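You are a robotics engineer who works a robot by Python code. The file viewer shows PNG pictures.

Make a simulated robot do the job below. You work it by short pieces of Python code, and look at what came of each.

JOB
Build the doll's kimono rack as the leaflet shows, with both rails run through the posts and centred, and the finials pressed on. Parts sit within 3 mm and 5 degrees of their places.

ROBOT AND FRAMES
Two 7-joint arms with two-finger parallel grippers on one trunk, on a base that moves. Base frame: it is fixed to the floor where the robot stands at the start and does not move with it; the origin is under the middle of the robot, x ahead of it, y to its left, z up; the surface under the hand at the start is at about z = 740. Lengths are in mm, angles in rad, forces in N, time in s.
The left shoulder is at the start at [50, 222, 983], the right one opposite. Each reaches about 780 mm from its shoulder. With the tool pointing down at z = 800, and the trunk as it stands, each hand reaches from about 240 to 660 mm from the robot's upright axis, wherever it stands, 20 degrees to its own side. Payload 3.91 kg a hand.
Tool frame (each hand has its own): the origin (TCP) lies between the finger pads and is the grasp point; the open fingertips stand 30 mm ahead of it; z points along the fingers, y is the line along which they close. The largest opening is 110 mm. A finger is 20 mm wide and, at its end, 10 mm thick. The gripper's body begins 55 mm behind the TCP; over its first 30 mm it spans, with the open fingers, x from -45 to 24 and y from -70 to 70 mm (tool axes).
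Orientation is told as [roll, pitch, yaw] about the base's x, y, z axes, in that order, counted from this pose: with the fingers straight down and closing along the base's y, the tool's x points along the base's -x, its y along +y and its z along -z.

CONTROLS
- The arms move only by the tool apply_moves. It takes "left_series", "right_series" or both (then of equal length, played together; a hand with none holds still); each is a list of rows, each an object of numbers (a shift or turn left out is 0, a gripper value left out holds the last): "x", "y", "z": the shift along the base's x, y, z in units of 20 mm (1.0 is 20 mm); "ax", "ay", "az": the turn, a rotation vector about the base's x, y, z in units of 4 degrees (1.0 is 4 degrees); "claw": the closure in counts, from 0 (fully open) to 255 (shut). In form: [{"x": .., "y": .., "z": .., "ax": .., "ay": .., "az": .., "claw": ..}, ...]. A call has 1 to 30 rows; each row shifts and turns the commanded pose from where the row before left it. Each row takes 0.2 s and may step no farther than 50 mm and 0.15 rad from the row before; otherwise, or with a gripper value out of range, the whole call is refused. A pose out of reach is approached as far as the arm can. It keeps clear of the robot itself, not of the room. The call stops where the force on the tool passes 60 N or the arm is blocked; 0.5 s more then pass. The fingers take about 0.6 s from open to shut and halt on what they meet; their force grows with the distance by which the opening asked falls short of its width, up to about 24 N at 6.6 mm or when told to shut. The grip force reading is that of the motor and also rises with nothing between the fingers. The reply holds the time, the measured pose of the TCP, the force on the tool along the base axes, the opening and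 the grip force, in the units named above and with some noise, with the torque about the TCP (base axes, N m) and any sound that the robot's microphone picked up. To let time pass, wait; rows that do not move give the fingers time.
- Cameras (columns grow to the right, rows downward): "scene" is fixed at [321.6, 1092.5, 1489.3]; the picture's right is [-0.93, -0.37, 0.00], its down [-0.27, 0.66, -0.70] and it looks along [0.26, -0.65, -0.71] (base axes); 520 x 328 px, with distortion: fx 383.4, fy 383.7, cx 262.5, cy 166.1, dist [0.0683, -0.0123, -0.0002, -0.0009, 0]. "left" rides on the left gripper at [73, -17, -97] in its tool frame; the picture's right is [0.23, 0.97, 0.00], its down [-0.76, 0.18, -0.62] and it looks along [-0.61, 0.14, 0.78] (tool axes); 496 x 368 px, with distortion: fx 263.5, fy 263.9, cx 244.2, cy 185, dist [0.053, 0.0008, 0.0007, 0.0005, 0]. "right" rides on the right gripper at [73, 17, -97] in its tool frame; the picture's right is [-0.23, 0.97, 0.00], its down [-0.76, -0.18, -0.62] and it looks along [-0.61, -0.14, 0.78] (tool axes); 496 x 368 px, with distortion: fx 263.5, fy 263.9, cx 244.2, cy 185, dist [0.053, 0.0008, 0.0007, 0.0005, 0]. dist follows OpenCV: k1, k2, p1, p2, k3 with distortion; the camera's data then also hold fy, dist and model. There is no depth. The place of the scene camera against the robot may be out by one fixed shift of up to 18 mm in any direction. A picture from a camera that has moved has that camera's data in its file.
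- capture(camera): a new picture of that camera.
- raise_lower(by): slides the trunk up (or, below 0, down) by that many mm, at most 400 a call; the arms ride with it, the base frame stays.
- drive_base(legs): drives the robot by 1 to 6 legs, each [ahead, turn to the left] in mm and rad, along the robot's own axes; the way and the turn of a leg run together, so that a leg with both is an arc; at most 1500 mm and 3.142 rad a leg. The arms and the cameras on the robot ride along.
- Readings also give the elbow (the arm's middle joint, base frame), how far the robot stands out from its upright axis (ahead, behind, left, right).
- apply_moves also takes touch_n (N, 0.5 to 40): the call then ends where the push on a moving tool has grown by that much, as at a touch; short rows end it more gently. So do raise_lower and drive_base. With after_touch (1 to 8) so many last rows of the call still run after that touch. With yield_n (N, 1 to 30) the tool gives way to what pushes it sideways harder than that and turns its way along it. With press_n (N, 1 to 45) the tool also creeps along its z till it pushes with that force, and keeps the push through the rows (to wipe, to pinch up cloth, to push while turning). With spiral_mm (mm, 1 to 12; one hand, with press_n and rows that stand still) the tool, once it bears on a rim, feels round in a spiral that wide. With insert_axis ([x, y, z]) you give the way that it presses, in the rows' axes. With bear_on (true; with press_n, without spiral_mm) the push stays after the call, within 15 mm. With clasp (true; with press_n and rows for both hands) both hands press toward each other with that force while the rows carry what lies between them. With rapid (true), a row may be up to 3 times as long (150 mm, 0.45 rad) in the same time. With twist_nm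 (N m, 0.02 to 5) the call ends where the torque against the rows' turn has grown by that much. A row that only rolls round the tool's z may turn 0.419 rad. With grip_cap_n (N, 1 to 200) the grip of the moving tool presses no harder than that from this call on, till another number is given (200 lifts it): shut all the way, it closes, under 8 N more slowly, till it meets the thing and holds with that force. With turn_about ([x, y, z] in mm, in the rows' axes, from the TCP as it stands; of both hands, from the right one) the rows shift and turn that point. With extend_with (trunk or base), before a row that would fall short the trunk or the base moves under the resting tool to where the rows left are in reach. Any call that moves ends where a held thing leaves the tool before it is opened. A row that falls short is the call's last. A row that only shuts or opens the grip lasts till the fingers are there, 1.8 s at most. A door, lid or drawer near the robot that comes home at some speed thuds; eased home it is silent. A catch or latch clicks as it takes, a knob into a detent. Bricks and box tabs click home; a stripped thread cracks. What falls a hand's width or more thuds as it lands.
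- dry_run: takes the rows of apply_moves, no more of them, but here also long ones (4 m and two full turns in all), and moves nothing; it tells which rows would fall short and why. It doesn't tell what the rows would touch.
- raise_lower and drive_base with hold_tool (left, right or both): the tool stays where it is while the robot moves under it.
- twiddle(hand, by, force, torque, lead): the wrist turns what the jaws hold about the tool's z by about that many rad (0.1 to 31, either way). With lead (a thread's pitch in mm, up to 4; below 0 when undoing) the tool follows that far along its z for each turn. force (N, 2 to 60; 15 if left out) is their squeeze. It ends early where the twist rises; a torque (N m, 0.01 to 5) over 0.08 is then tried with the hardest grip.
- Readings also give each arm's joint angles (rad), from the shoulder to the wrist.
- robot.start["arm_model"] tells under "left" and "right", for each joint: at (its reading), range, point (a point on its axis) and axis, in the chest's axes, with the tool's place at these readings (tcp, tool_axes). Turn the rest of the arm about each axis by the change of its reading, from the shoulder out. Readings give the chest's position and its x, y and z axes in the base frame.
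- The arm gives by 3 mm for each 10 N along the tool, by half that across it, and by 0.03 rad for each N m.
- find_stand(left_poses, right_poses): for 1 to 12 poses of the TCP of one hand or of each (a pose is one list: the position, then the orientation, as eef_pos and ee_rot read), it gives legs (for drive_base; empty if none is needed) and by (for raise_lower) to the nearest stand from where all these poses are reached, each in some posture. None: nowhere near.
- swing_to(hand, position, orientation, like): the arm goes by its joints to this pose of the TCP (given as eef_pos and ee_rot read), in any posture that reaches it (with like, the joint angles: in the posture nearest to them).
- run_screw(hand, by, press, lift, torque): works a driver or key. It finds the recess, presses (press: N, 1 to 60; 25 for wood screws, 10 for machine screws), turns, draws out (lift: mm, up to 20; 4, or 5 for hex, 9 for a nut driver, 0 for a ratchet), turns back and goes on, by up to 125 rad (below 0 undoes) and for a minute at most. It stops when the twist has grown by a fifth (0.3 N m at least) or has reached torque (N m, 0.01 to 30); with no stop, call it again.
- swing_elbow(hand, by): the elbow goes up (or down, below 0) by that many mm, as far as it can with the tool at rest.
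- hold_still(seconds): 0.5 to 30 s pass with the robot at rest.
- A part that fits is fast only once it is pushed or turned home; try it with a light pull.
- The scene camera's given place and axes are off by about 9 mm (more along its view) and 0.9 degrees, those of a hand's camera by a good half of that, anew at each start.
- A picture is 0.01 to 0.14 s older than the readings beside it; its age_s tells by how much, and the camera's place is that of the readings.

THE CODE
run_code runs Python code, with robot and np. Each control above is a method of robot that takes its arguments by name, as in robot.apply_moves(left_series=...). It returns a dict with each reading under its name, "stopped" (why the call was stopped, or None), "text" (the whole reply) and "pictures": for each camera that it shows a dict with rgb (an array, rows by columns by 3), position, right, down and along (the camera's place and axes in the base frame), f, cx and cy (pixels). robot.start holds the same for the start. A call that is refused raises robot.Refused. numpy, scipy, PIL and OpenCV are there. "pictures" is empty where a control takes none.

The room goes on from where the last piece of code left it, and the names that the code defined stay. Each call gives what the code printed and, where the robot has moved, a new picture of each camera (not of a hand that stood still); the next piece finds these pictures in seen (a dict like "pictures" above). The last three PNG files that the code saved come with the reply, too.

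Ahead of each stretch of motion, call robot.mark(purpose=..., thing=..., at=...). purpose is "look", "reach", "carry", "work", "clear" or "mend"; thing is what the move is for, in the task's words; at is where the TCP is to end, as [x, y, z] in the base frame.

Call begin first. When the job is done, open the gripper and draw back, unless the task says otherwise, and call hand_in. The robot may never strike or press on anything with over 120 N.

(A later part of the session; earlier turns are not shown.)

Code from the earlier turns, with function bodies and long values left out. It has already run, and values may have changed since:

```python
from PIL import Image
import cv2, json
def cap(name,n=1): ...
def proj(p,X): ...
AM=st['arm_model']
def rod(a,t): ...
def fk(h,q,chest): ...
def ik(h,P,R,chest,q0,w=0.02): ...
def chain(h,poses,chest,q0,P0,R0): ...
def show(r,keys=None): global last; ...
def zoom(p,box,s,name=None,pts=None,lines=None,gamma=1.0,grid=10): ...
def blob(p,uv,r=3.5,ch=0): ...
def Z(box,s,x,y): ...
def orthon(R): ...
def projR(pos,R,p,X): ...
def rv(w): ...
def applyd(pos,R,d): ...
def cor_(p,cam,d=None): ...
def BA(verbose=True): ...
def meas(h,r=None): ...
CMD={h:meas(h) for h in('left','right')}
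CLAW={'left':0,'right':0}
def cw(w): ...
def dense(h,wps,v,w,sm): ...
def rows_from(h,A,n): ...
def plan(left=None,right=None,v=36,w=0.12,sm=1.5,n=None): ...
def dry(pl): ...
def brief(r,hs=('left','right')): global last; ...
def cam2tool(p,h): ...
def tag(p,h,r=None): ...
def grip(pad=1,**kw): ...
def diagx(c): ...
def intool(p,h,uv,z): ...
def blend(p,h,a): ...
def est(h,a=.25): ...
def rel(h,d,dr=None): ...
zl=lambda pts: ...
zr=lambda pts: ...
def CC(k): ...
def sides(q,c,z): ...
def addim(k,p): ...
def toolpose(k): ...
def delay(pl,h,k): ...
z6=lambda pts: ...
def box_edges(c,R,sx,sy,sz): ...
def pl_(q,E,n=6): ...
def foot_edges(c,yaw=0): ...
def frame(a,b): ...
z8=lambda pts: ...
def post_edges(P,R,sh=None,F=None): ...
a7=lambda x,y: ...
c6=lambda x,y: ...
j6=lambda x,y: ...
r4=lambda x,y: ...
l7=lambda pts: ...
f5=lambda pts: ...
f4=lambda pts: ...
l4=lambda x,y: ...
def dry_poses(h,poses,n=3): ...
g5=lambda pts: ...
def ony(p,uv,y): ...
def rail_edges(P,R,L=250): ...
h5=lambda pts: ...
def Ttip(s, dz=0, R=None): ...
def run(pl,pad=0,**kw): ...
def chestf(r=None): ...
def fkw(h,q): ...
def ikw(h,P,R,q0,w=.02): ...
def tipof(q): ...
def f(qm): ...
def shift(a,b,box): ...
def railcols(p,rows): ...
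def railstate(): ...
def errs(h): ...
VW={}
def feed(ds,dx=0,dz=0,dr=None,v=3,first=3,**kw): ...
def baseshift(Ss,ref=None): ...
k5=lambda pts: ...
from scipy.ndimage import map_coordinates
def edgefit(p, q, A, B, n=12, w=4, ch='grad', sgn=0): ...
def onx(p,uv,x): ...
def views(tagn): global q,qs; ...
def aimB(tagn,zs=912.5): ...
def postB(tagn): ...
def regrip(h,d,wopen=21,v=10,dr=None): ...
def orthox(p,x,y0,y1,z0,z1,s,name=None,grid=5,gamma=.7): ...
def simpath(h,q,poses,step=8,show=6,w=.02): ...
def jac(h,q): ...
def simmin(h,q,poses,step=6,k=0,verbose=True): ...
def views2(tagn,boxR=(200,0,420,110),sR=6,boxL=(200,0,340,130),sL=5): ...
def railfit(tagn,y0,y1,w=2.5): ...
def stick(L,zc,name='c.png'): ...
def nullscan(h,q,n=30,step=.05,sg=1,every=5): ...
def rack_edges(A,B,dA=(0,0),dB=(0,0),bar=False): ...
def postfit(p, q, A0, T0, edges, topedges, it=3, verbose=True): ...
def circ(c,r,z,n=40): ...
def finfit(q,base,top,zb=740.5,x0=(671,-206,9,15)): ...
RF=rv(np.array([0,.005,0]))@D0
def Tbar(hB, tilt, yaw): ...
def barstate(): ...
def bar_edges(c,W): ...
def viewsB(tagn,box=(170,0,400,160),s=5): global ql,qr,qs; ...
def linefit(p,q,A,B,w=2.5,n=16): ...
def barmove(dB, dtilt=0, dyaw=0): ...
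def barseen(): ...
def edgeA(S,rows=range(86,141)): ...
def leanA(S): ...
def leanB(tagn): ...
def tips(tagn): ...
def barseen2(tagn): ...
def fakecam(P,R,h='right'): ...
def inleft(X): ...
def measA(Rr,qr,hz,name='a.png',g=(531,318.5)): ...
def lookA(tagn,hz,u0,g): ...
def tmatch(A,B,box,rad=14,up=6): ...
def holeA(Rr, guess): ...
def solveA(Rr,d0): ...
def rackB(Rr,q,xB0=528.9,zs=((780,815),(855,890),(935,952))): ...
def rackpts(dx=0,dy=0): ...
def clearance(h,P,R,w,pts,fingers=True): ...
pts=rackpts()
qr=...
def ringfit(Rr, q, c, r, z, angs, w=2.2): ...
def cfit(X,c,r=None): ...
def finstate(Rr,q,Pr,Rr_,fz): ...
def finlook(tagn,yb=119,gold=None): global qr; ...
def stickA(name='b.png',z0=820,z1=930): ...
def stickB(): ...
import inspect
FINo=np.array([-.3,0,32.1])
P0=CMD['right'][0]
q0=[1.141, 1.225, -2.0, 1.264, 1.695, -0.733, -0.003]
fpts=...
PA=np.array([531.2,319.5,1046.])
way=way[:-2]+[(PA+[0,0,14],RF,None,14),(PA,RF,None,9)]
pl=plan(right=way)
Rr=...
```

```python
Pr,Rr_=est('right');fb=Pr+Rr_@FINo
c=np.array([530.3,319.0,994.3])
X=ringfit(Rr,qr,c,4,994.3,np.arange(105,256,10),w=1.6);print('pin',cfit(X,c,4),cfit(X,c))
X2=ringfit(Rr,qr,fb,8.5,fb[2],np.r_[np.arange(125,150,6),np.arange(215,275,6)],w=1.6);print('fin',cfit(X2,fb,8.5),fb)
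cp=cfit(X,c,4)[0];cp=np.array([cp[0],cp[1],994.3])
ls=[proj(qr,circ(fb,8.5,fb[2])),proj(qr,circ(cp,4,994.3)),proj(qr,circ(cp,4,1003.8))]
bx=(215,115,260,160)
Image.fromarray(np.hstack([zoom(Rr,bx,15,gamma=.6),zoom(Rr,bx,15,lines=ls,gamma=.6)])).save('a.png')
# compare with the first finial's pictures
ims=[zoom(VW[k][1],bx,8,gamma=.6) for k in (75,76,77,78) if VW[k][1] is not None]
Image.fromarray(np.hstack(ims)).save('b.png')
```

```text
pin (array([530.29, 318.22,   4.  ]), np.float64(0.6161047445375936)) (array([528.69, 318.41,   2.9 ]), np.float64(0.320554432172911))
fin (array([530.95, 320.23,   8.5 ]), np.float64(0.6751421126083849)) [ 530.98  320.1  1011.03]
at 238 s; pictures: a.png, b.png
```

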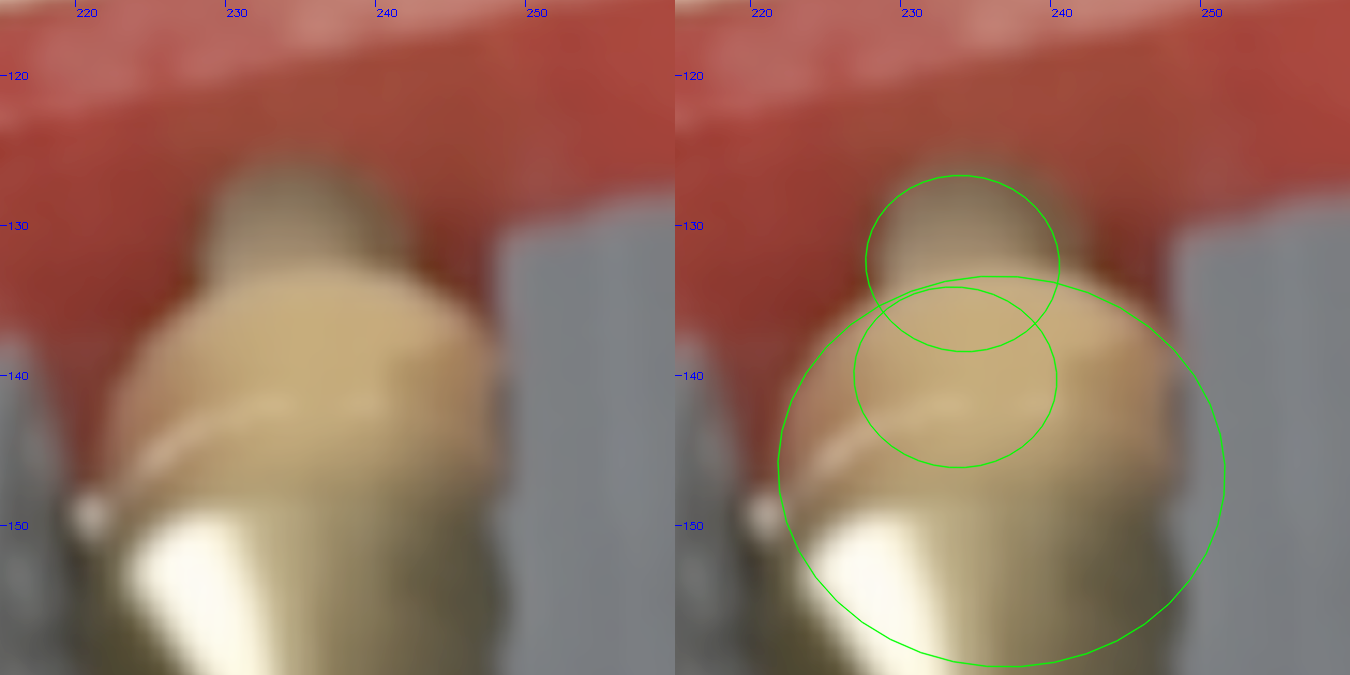

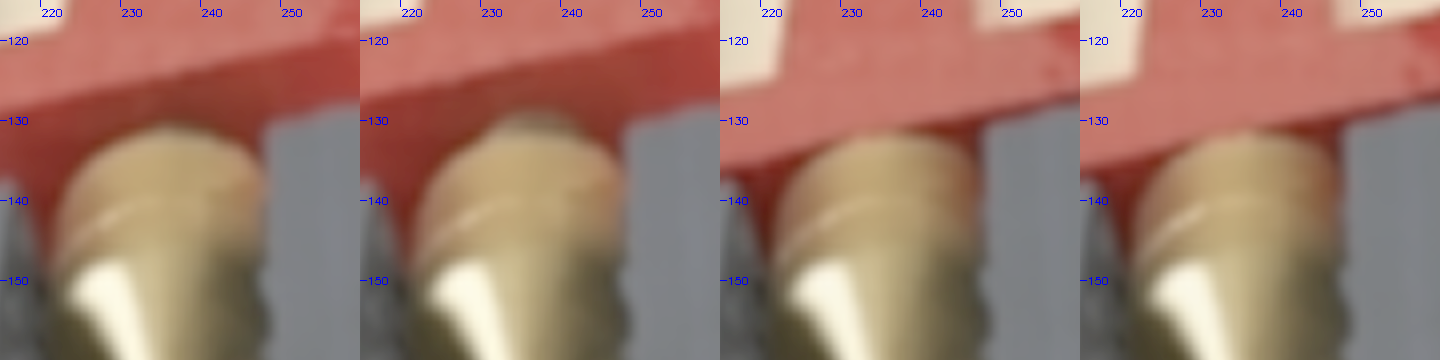

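```python
Pn=CMD['right'][0]+[-0.6,-1.0,-4.2]
pl=plan(right=[(Pn,RF,None,3)],sm=.3)
r=run(pl,pad=1)
print(est('right')[0],errs('right'))
Rr=finlook(81,yb=319)
Pr,Rr_=est('right');fb=Pr+Rr_@FINo
ls=[proj(qr,circ(fb,8.5,fb[2])),proj(qr,circ(fb,4,994.3))]
Image.fromarray(np.hstack([zoom(Rr,bx,15,gamma=.6),zoom(Rr,bx,15,lines=ls,gamma=.6)])).save('b.png')
```

```text
t 239.2 stopped: None chest z 1231.0
  right pos [ 530.4  318.2 1040.9] err [-0.2 -0.3 -0.9] roterr(mrad) [-2. -6.  3.] F [-0.3, 0.3, -0.9] T [-0.02, 0.0, 0.0] w 16.1 23.9
    q [1.696, 0.19, -1.688, 1.922, 1.656, -1.447, 1.696] elbow [547.6, 34.2, 1264.2]
  >> right joints allow a turn about the tool's z of: [1.222, -4.712]
[ 530.48  318.9  1041.01] (array([-0.12,  0.4 , -0.79]), array([-0.  , -0.01,  0.  ]))
finial base [ 530.81  318.76 1008.91] bar x [530.82 531.14] post front edges y [311.64 327.6 ] -> offset of post from finial [0.17 0.86]
at 239 s; pictures: scene, a.png, b.png
```

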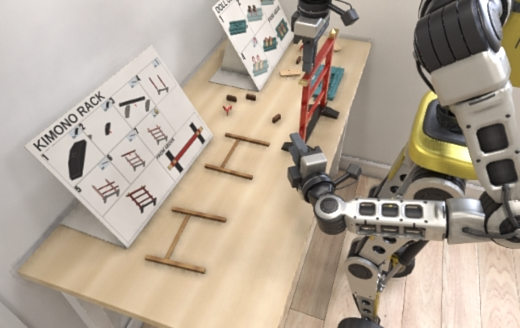

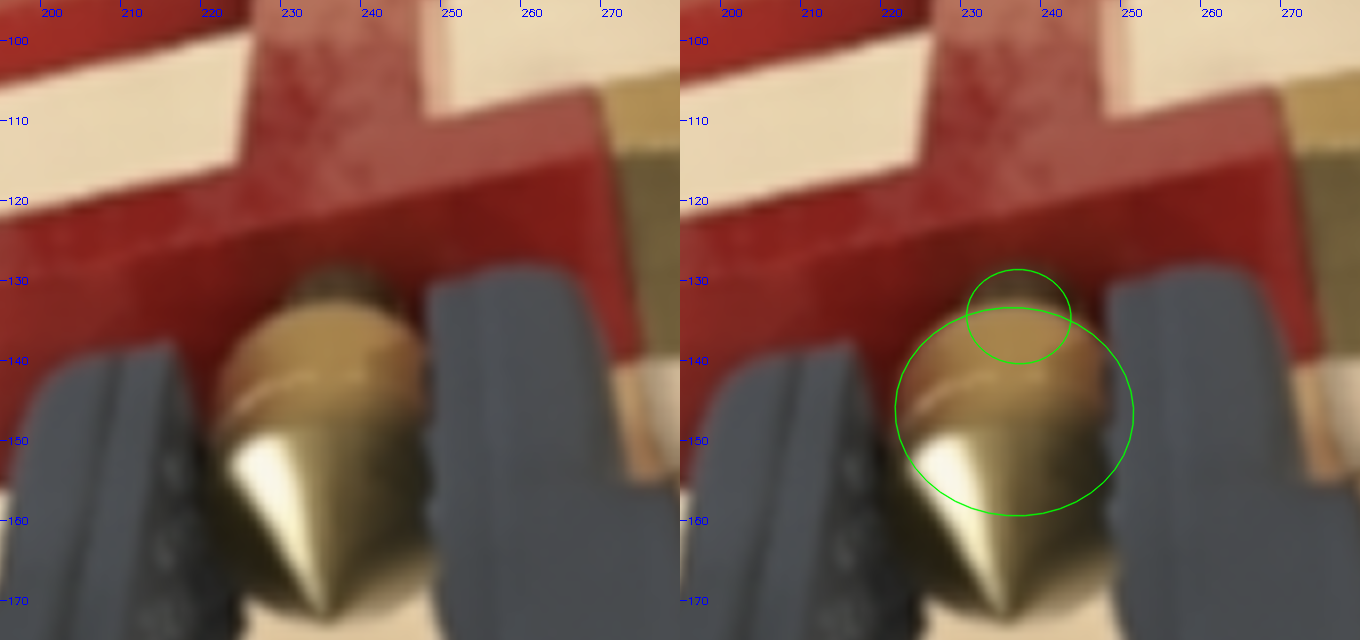

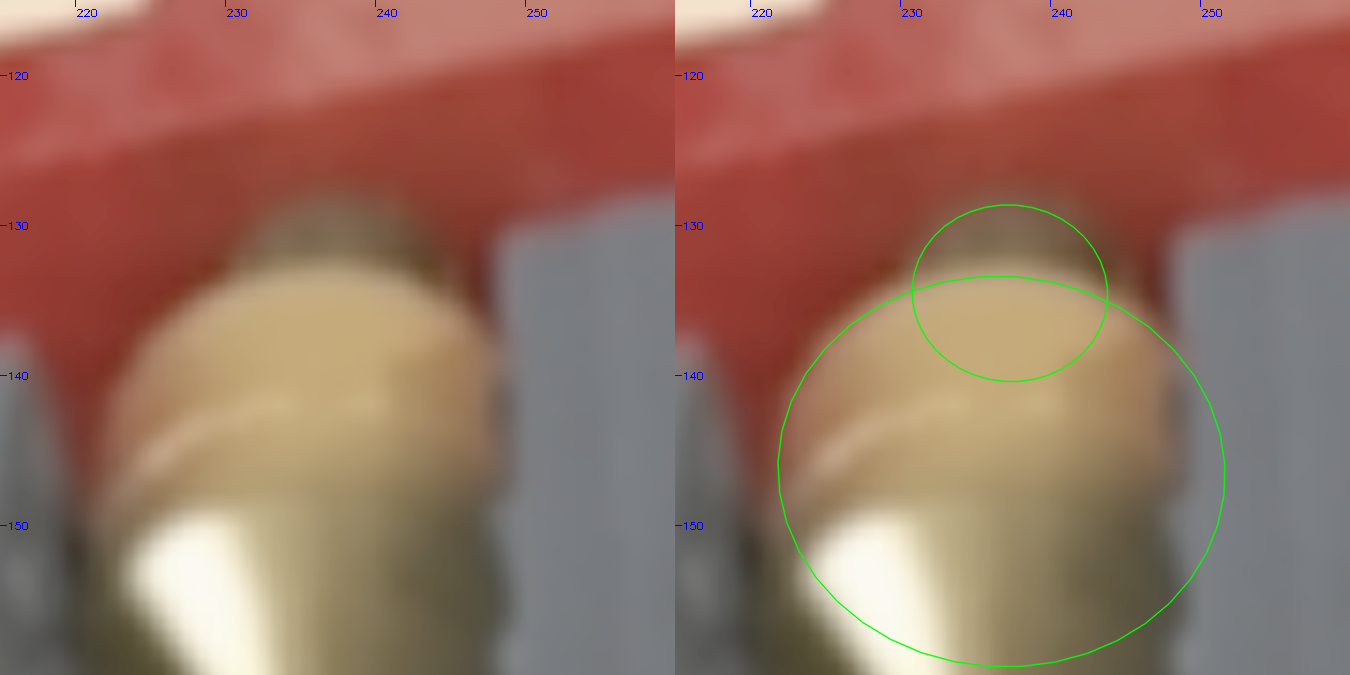

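```python
robot.mark(purpose='work',thing='press the second finial onto its pin',at=[530.5,319.0,1026.4])
Pn=CMD['right'][0]+[0,0.2,-16.0]
pl=plan(right=[(Pn,RF,None,2.0)],sm=.3)
r=run(pl,pad=0,touch_n=6)
print(r['text'][-700:])
print(est('right')[0],errs('right'))
Rr=finlook(82,yb=319)
```

```text
t 241.8 stopped: stopped in row 9 (right hand): the force on the tool changed by as much as was asked; the commanded pose now lies on the row's line, as far along as the tool got chest z 1231.0
  right pos [ 529.8  320.1 1028.2] err [0. 0. 0.] roterr(mrad) [0. 0. 0.] F [0.5, -0.3, 0.0] T [-0.04, -0.02, 0.01] w 16.1 23.7
    q [1.672, 0.182, -1.709, 1.916, 1.625, -1.431, 1.702] elbow [547.5, 37.9, 1259.4]
  >> right joints allow a turn about the tool's z of: [1.222, -4.712]
  >> heard: snap
  >> stopped in row 9 (right hand): the force on the tool changed by as much as was asked; the commanded pose now lies on the row's line, as far along as the tool got
-0.3, 0.0]
right_wrist_torque: [-0.04, -0.02, 0.01]
right_gripper_width: 16.1
right_finger_force: 23.7
right_joint angles: [1.672, 0.182, -1.709, 1.916, 1.625, -1.431, 1.702]
right_elbow: [547.5, 37.9, 1259.4]
right joints allow a turn about the tool's z of: [1.222, -4.712]
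trunk travel left (down, up): [-474.0, 9.0]
robot x, y, heading: [211.5, 297.5, -0.022]
stands out: [398.0, 293.0, 394.0, 312.0]
chest position: [209.4, 300.5, 1231.0]
chest axes: [[0.9998, -0.0211, 0.0001], [0.0211, 0.9998, 0.0], [-0.0001, 0.0, 1.0]]
heard: snap
stopped in row 9 (right hand): the force on the tool changed by as much as was asked; the commanded pose now lies on the row's line, as far along as the tool got
[ 530.35  320.96 1028.08] (array([ 0.55,  0.86, -0.12]), array([-0.,  0., -0.]))
finial base [530.72 320.81 995.98] bar x [530.47 530.59] post front edges y [312.9  328.69] -> offset of post from finial [-0.19 -0.02]
at 242 s; pictures: scene, right, a.png
```

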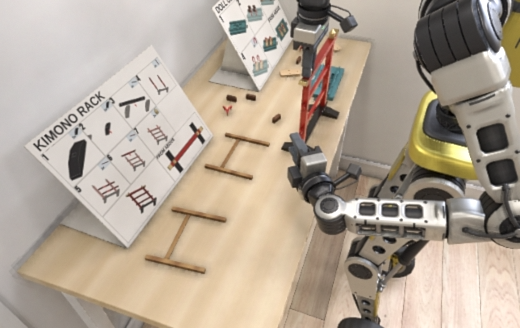

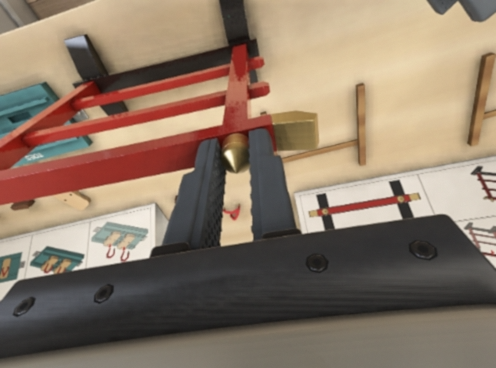

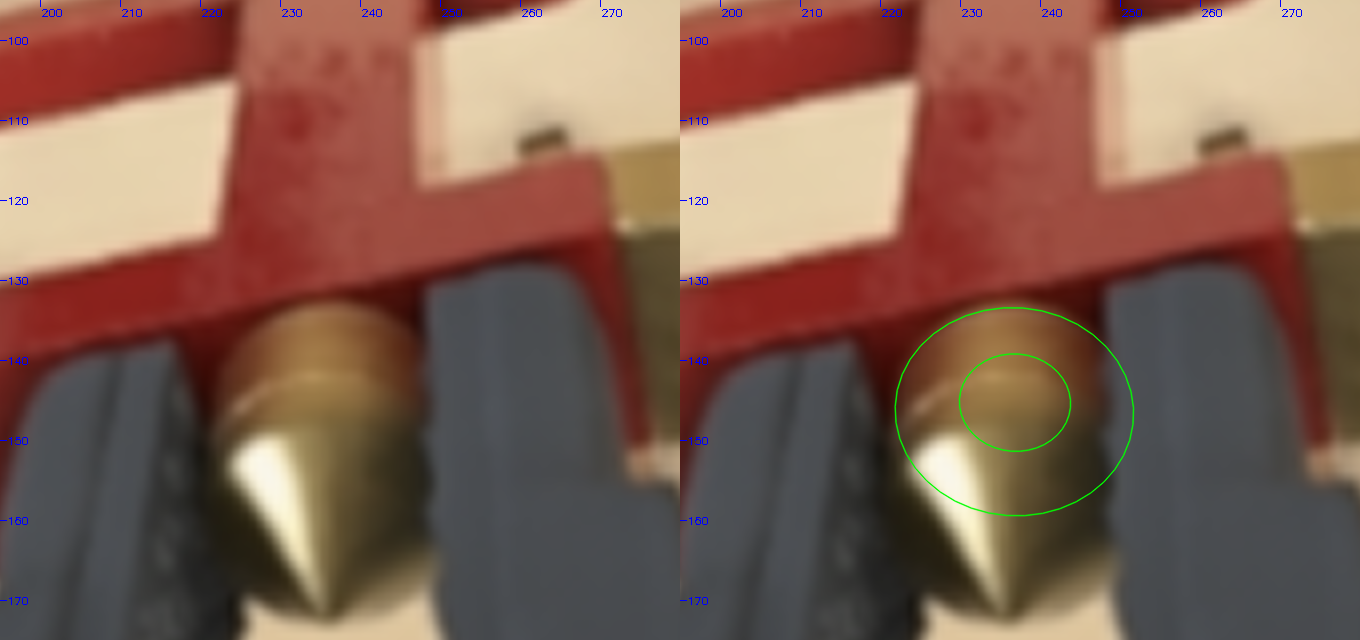

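```python
r=robot.apply_moves(right_series=[{'z':-0.055,'y':-0.02},{'z':-0.055,'y':-0.02},{'z':-0.045},{'z':-0.04},{'z':-0.035},{'x':0.0}],touch_n=11)
CMD['right']=meas('right',r);brief(r,('right',))
print(est('right')[0])
Rr=finlook(83,yb=319)
```

```text
t 243.6 stopped: stopped in row 6 (right hand): the force on the tool changed by as much as was asked; the commanded pose now lies on the row's line, as far along as the tool got chest z 1230.9
  right pos [ 530.3  319.  1029.2] err [0. 0. 0.] roterr(mrad) [0. 0. 0.] F [-0.3, -0.3, 1.5] T [0.05, 0.04, 0.0] w 16.1 24.1
    q [1.67, 0.19, -1.707, 1.923, 1.62, -1.428, 1.7] elbow [547.4, 33.5, 1257.7]
  >> right joints allow a turn about the tool's z of: [1.222, -4.712]
  >> stopped in row 6 (right hand): the force on the tool changed by as much as was asked; the commanded pose now lies on the row's line, as far along as the tool got
[ 531.22  318.01 1027.73]
finial base [531.59 318.03 995.63] bar x [531.09 531.21] post front edges y [310.59 326.89] -> offset of post from finial [-0.44  0.71]
at 244 s; pictures: scene, a.png
```

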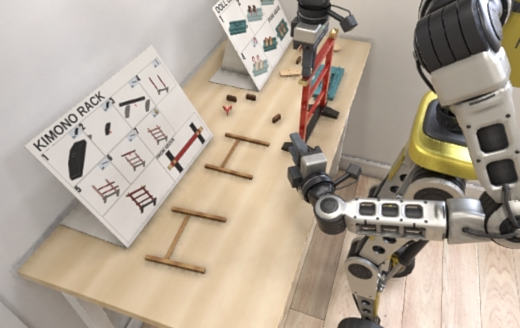

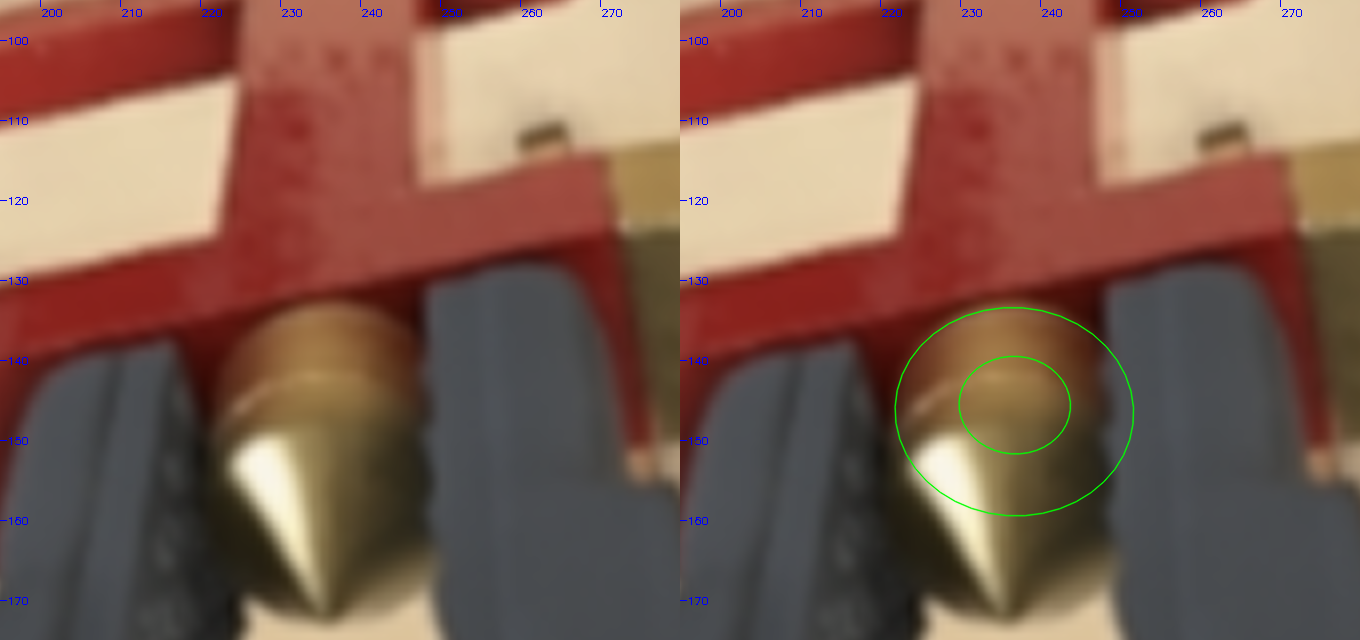

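```python
L=tag(cap('left',12),'left');ql=cor_(blend(L,'left',.25),'left')
Image.fromarray(zoom(L,(300,0,496,120),6)).save('a.png')
Image.fromarray(zoom(Rr,(30,20,330,200),4)).save('b.png')
```

```text
at 244 s; pictures: a.png, b.png
```

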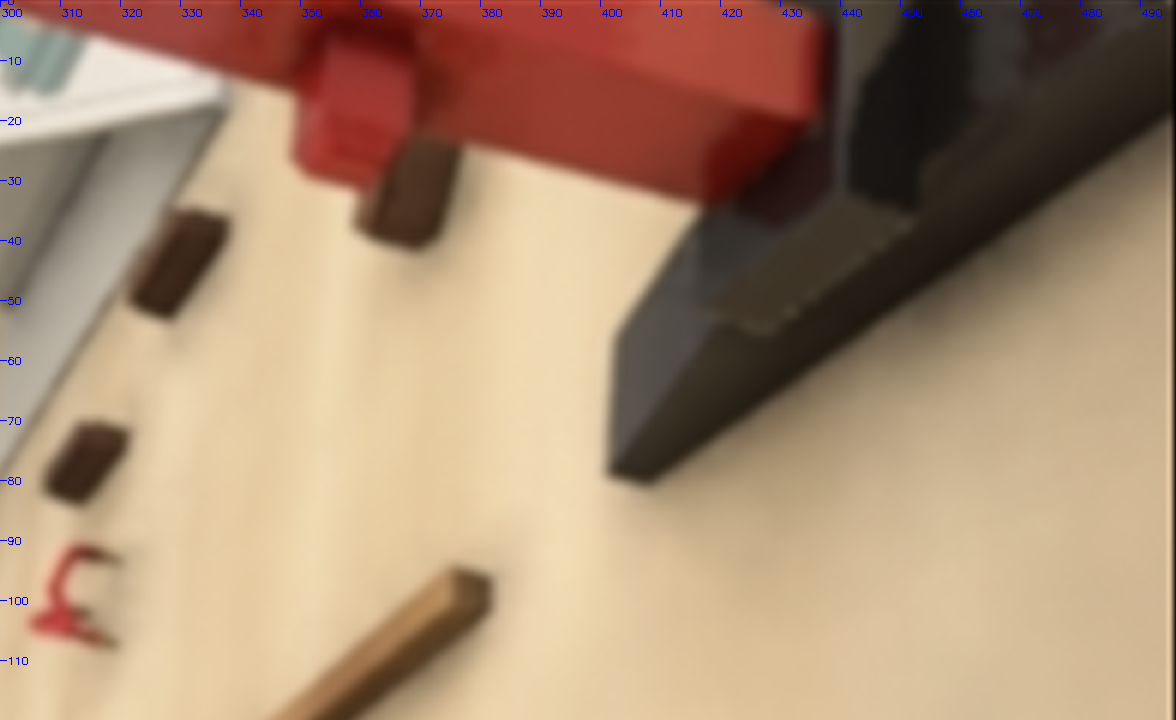

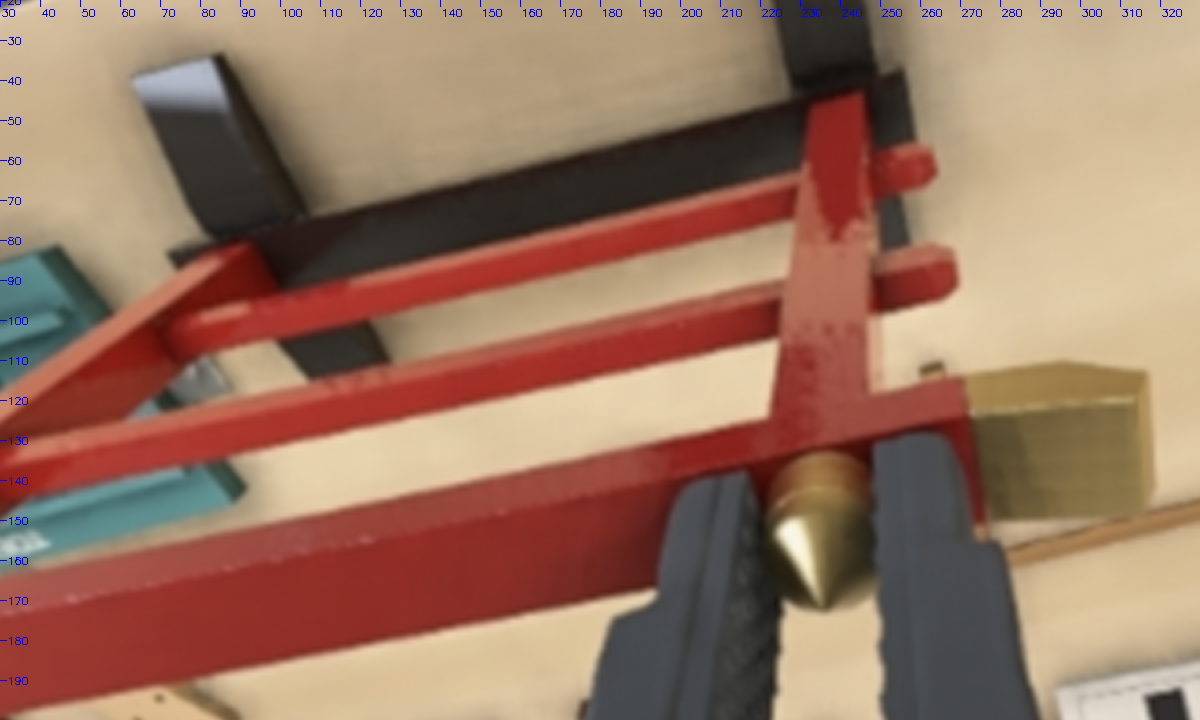

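```python
def stickAr(name='a.png'):
    Rr=tag(cap('right',16),'right');q=cor_(blend(Rr,'right',.25),'right');im=np.asarray(Rr['rgb'],float)
    for z,za,zb in((911.9,935,970),(831.9,855,890)):
        yo=np.mean([onx(q,u,523)[1] for u in edgefit(Rr,q,np.array([523,327,za]),np.array([523,327,zb]),w=2.5,n=6)])
        yi=np.mean([onx(q,u,523)[1] for u in edgefit(Rr,q,np.array([523,311,za]),np.array([523,311,zb]),w=2.5,n=6)])
        yy=np.arange(335,355,.05);U=proj(q,np.c_[np.full(len(yy),531),yy,np.full(len(yy),z+2)]);g=map_coordinates(im[...,1],[U[:,1],U[:,0]],order=3);gr=np.gradient(g);i=np.argmax(gr)
        print('z',z,'post faces %.1f %.1f tip %.1f stick-out at A %.1f (from inner face %.1f)'%(yi,yo,yy[i],yy[i]-yo,yy[i]-yi-16))
    orthox(q,527,295,375,800,940,7,name)
    return Rr,q
Rr,q=stickAr()
Image.fromarray(zoom(Rr,(215,35,285,115),12)).save('b.png')
```

```text
z 911.9 post faces 310.6 326.9 tip 343.2 stick-out at A 16.3 (from inner face 16.5)
z 831.9 post faces 310.7 327.9 tip 343.5 stick-out at A 15.6 (from inner face 16.7)
at 244 s; pictures: a.png, b.png
```

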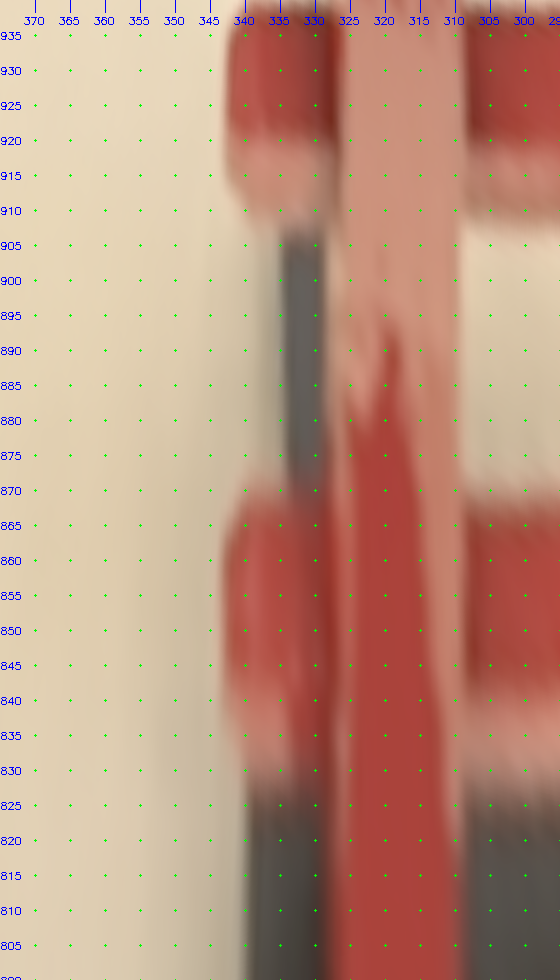

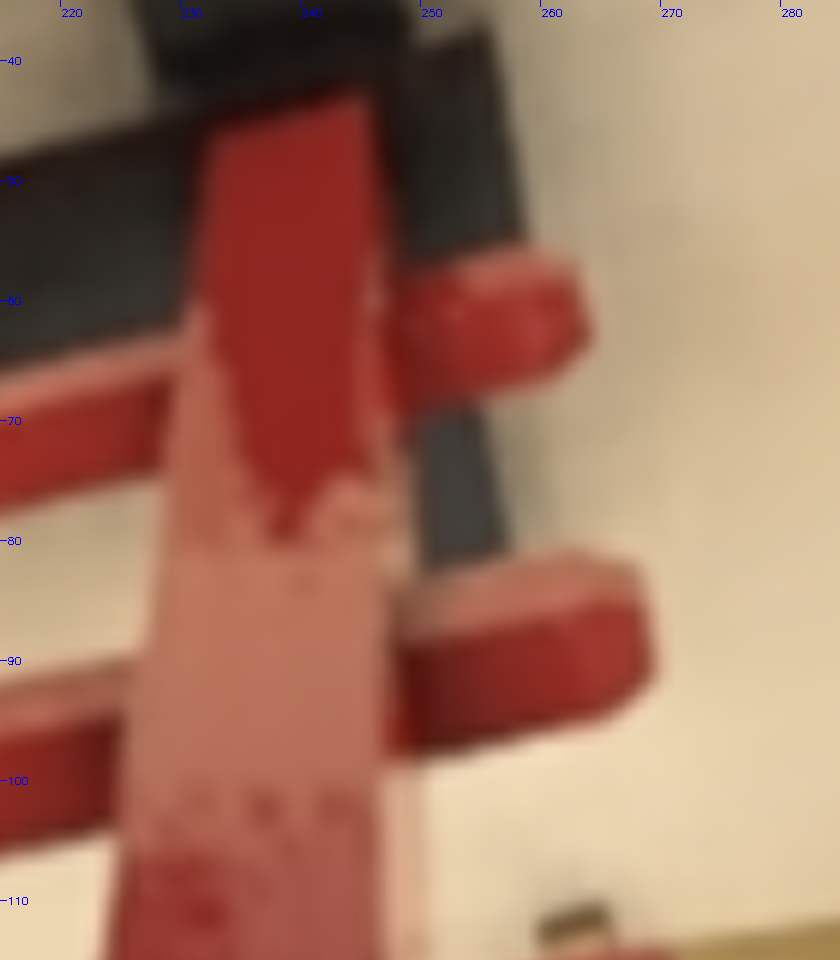

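```python
P0=CMD['right'][0].copy();CMD['right']=(P0,RF)
PE=np.array([478,225,1130.])
way=[(P0+[0,0,45],RF,None,12),(PE,RF,0,26)]
Q=simmin('right',[1.67,0.19,-1.707,1.923,1.62,-1.428,1.7],[(w[0],w[1]) for w in way])
CLAW['right']=cw(34)
pl=plan(right=way)
rows=[{'claw':float(cw(34))}]+pl['right'][0]
P=P0.copy()
for r_ in rows:
    P=P+20*np.array([r_.get(k,0) for k in 'xyz']);print(np.round(P,1),{k:round(float(v),2) for k,v in r_.items() if k in('ax','ay','az','claw')})
lrows=[{'x':0.0}]*(len(rows)-4)+[{'claw':0.0}]+[{'x':0.0}]*3
print(robot.dry_run(right_series=rows)['text'][:200])
```

```text
-> [ 530.  319. 1074.] [ 1.75  0.2  -1.62  1.92  1.73 -1.5   1.69] elbow [ 545.   31. 1281.] wrist [ 531.  319. 1264.] margin 0.51 q2max 0.2
  -> [ 478.  225. 1130.] [ 1.86  0.53 -1.48  2.27  1.92 -1.59  1.73] elbow [ 507.  -62. 1309.] wrist [ 479.  225. 1320.] margin 0.24 q2max 0.53
[ 530.3  319.  1029.2] {'claw': 176.0}
[ 530.3  319.  1029.7] {'ax': 0.0, 'ay': 0.0, 'az': 0.0, 'claw': 176.0}
[ 530.3  319.  1034.9] {'ax': 0.0, 'ay': 0.0, 'az': 0.0, 'claw': 176.0}
[ 530.3  319.  1045.4] {'ax': 0.0, 'ay': 0.0, 'az': 0.0, 'claw': 176.0}
[ 530.3  319.  1056.8] {'ax': 0.0, 'ay': 0.0, 'az': 0.0, 'claw': 176.0}
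[ 529.7  317.9 1068.2] {'ax': 0.0, 'ay': 0.0, 'az': 0.0, 'claw': 174.0}
[ 524.5  308.6 1079.6] {'ax': 0.0, 'ay': 0.0, 'az': 0.0, 'claw': 157.0}
[ 514.6  290.7 1091. ] {'ax': 0.0, 'ay': 0.0, 'az': 0.0, 'claw': 123.0}
[ 503.9  271.5 1102.4] {'ax': 0.0, 'ay': 0.0, 'az': 0.0, 'claw': 87.0}
[ 493.2  252.3 1113.8] {'ax': 0.0, 'ay': 0.0, 'az': 0.0, 'claw': 51.0}
[ 483.3  234.6 1124.3] {'ax': 0.0, 'ay': 0.0, 'az': 0.0, 'claw': 18.0}
[ 478.5  225.9 1129.5] {'ax': 0.0, 'ay': 0.0, 'az': 0.0, 'claw': 2.0}
[ 478.  225. 1130.] {'ax': 0.0, 'ay': 0.0, 'az': 0.0, 'claw': 0.0}
every row is in reach
at 244 s; pictures: scene
```

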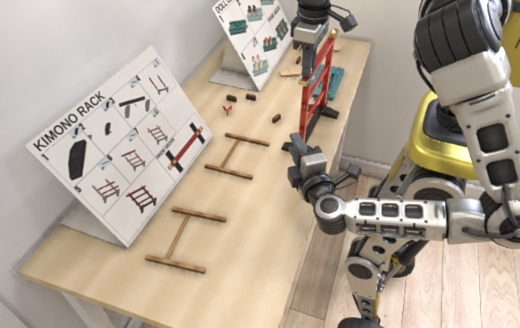

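```python
c0=float(cw(26))
for r_ in rows:
    if r_.get('claw',0)>=174: r_['claw']=c0
rows[5]['claw']=c0
for r_ in rows[1:5]: r_.pop('claw',None)
robot.mark(purpose='clear',thing='let go of the second finial and draw back',at=list(map(float,PE)))
r=robot.apply_moves(right_series=rows+[{'x':0.0}],left_series=lrows+[{'x':0.0}])
CMD['right']=(PE,RF);CLAW['right']=0;CLAW['left']=0;brief(r,('left','right'))
Rr=tag(cap('right',16),'right');q=cor_(blend(Rr,'right',.25),'right')
Image.fromarray(zoom(Rr,(60,0,420,200),3.5)).save('a.png')
S=cap('scene',12)
Image.fromarray(zoom(S,(265,10,375,170),7)).save('b.png')
```

```text
t 246.8 stopped: None chest z 1230.9
  left pos [489.9 491.  909.7] err [-0.1  1.  -0.3] roterr(mrad) [-2. -2.  3.] F [0.6, 0.7, -0.9] T [-0.01, -0.01, 0.0] w 109.6 0.1
    q [-0.682, 0.204, 0.271, 1.967, 2.047, -1.045, -0.269] elbow [96.8, 586.7, 994.1]
  right pos [ 479.   224.7 1128.1] err [ 1.  -0.3 -1.9] roterr(mrad) [ 1. -7.  3.] F [0.0, 0.4, 0.4] T [0.03, -0.01, 0.0] w 109.1 0.1
    q [1.859, 0.531, -1.491, 2.272, 1.906, -1.581, 1.73] elbow [508.1, -61.6, 1307.6]
  >> left joints allow a turn about the tool's z of: [2.269, -3.84]
  >> right joints allow a turn about the tool's z of: [2.094, -4.712]
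at 247 s; pictures: scene, right, left, a.png, b.png
```

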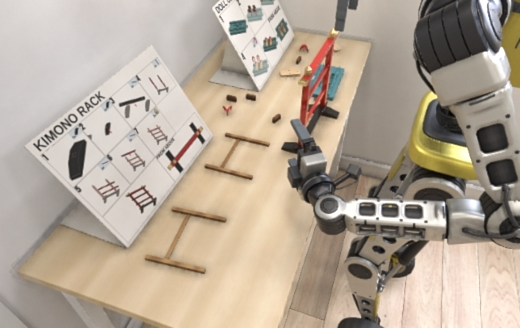

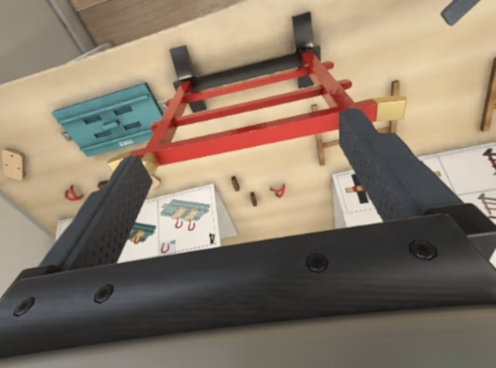

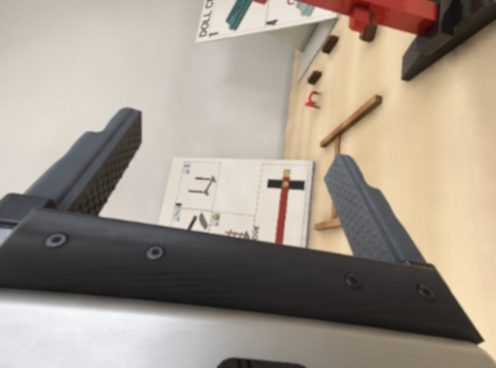

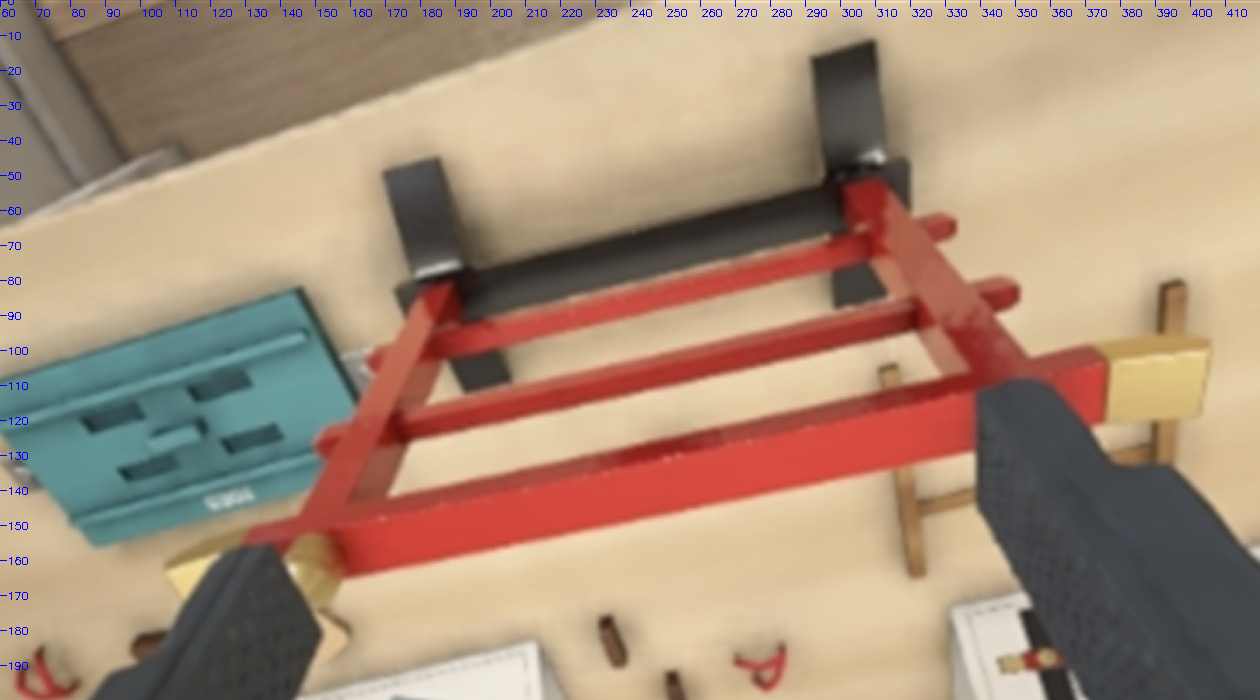

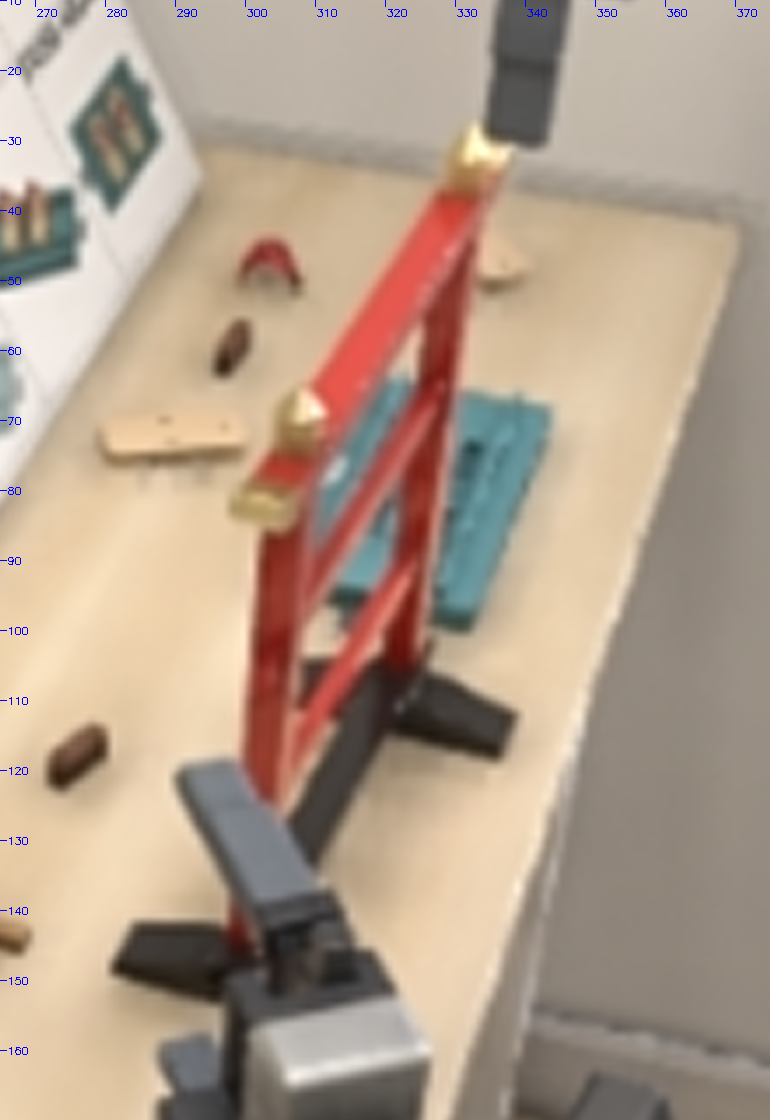

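```python
im=np.asarray(Rr['rgb'],float)
def tip(z,y0,y1,x=531):
    yy=np.linspace(y0,y1,400);U=proj(q,np.c_[np.full(len(yy),x),yy,np.full(len(yy),z)])
    red=im[...,0]-im[...,1];g=map_coordinates(red,[U[:,1],U[:,0]],order=3);h=(g[:60].mean()+g[-60:].mean())/2
    return yy[np.argmax(g<h)]
for z in(911.9,831.9):
    a=tip(z+1,337,353);b=tip(z+1,102,86);print(z,'tips',round(a,1),round(b,1),'mid',round((a+b)/2,2),'len',round(a-b,1))
for nm,y in(('A outer',327.5),('B outer',111.5),('A inner',311.5),('B inner',127.5)):
    o=[]
    for za,zb in((785,820),(850,895),(930,972)):
        try:
            o.append(np.mean([onx(q,u,523)[1] for u in edgefit(Rr,q,np.array([523,y,za]),np.array([523,y,zb]),w=2.0,n=6)]))
        except Exception as e: o.append(np.nan)
    print(nm,np.round(o,1))
orthox(q,527,60,380,740,1030,3.5,'a.png',grid=20)
s0=robot.start['pictures']['scene']['rgb']
Image.fromarray(np.vstack([cv2.resize(np.asarray(s0,np.uint8),None,fx=2,fy=2,interpolation=cv2.INTER_CUBIC),cv2.resize(np.clip(S['rgb'],0,255).astype(np.uint8),None,fx=2,fy=2,interpolation=cv2.INTER_CUBIC)])).save('b.png')
```

```text
911.9 tips 342.2 91.5 mid 216.85 len 250.7
831.9 tips 342.2 92.0 mid 217.07 len 250.2
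A outer [325.7 326.  326.2]
B outer [109.6 109.6 110.3]
A inner [308.9 310.2 310.2]
B inner [126.2 125.8 125.9]
at 247 s; pictures: a.png, b.png
```

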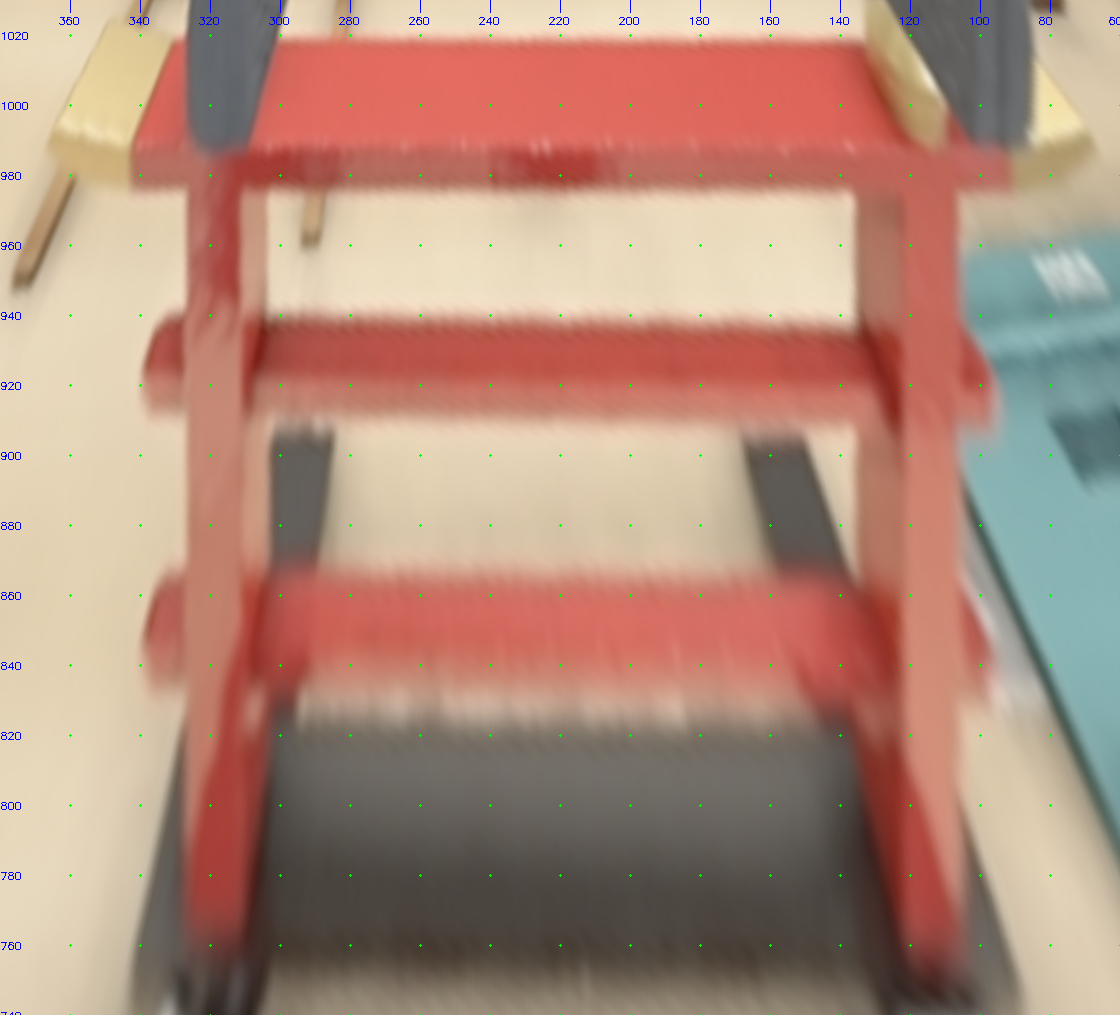

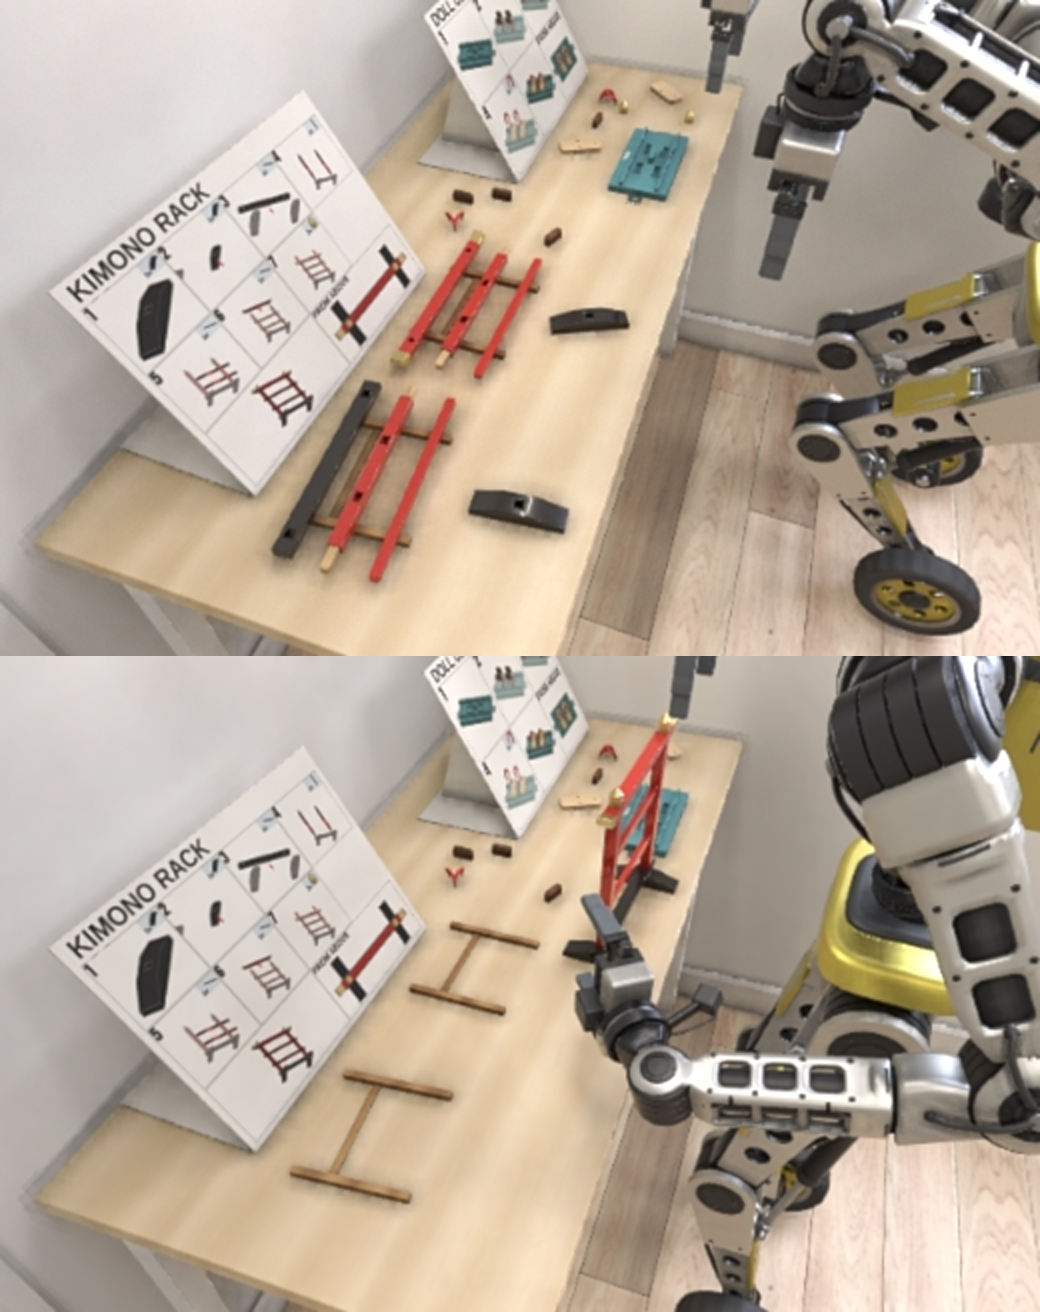

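Request:
hand_in()

```text
Handed in.
```

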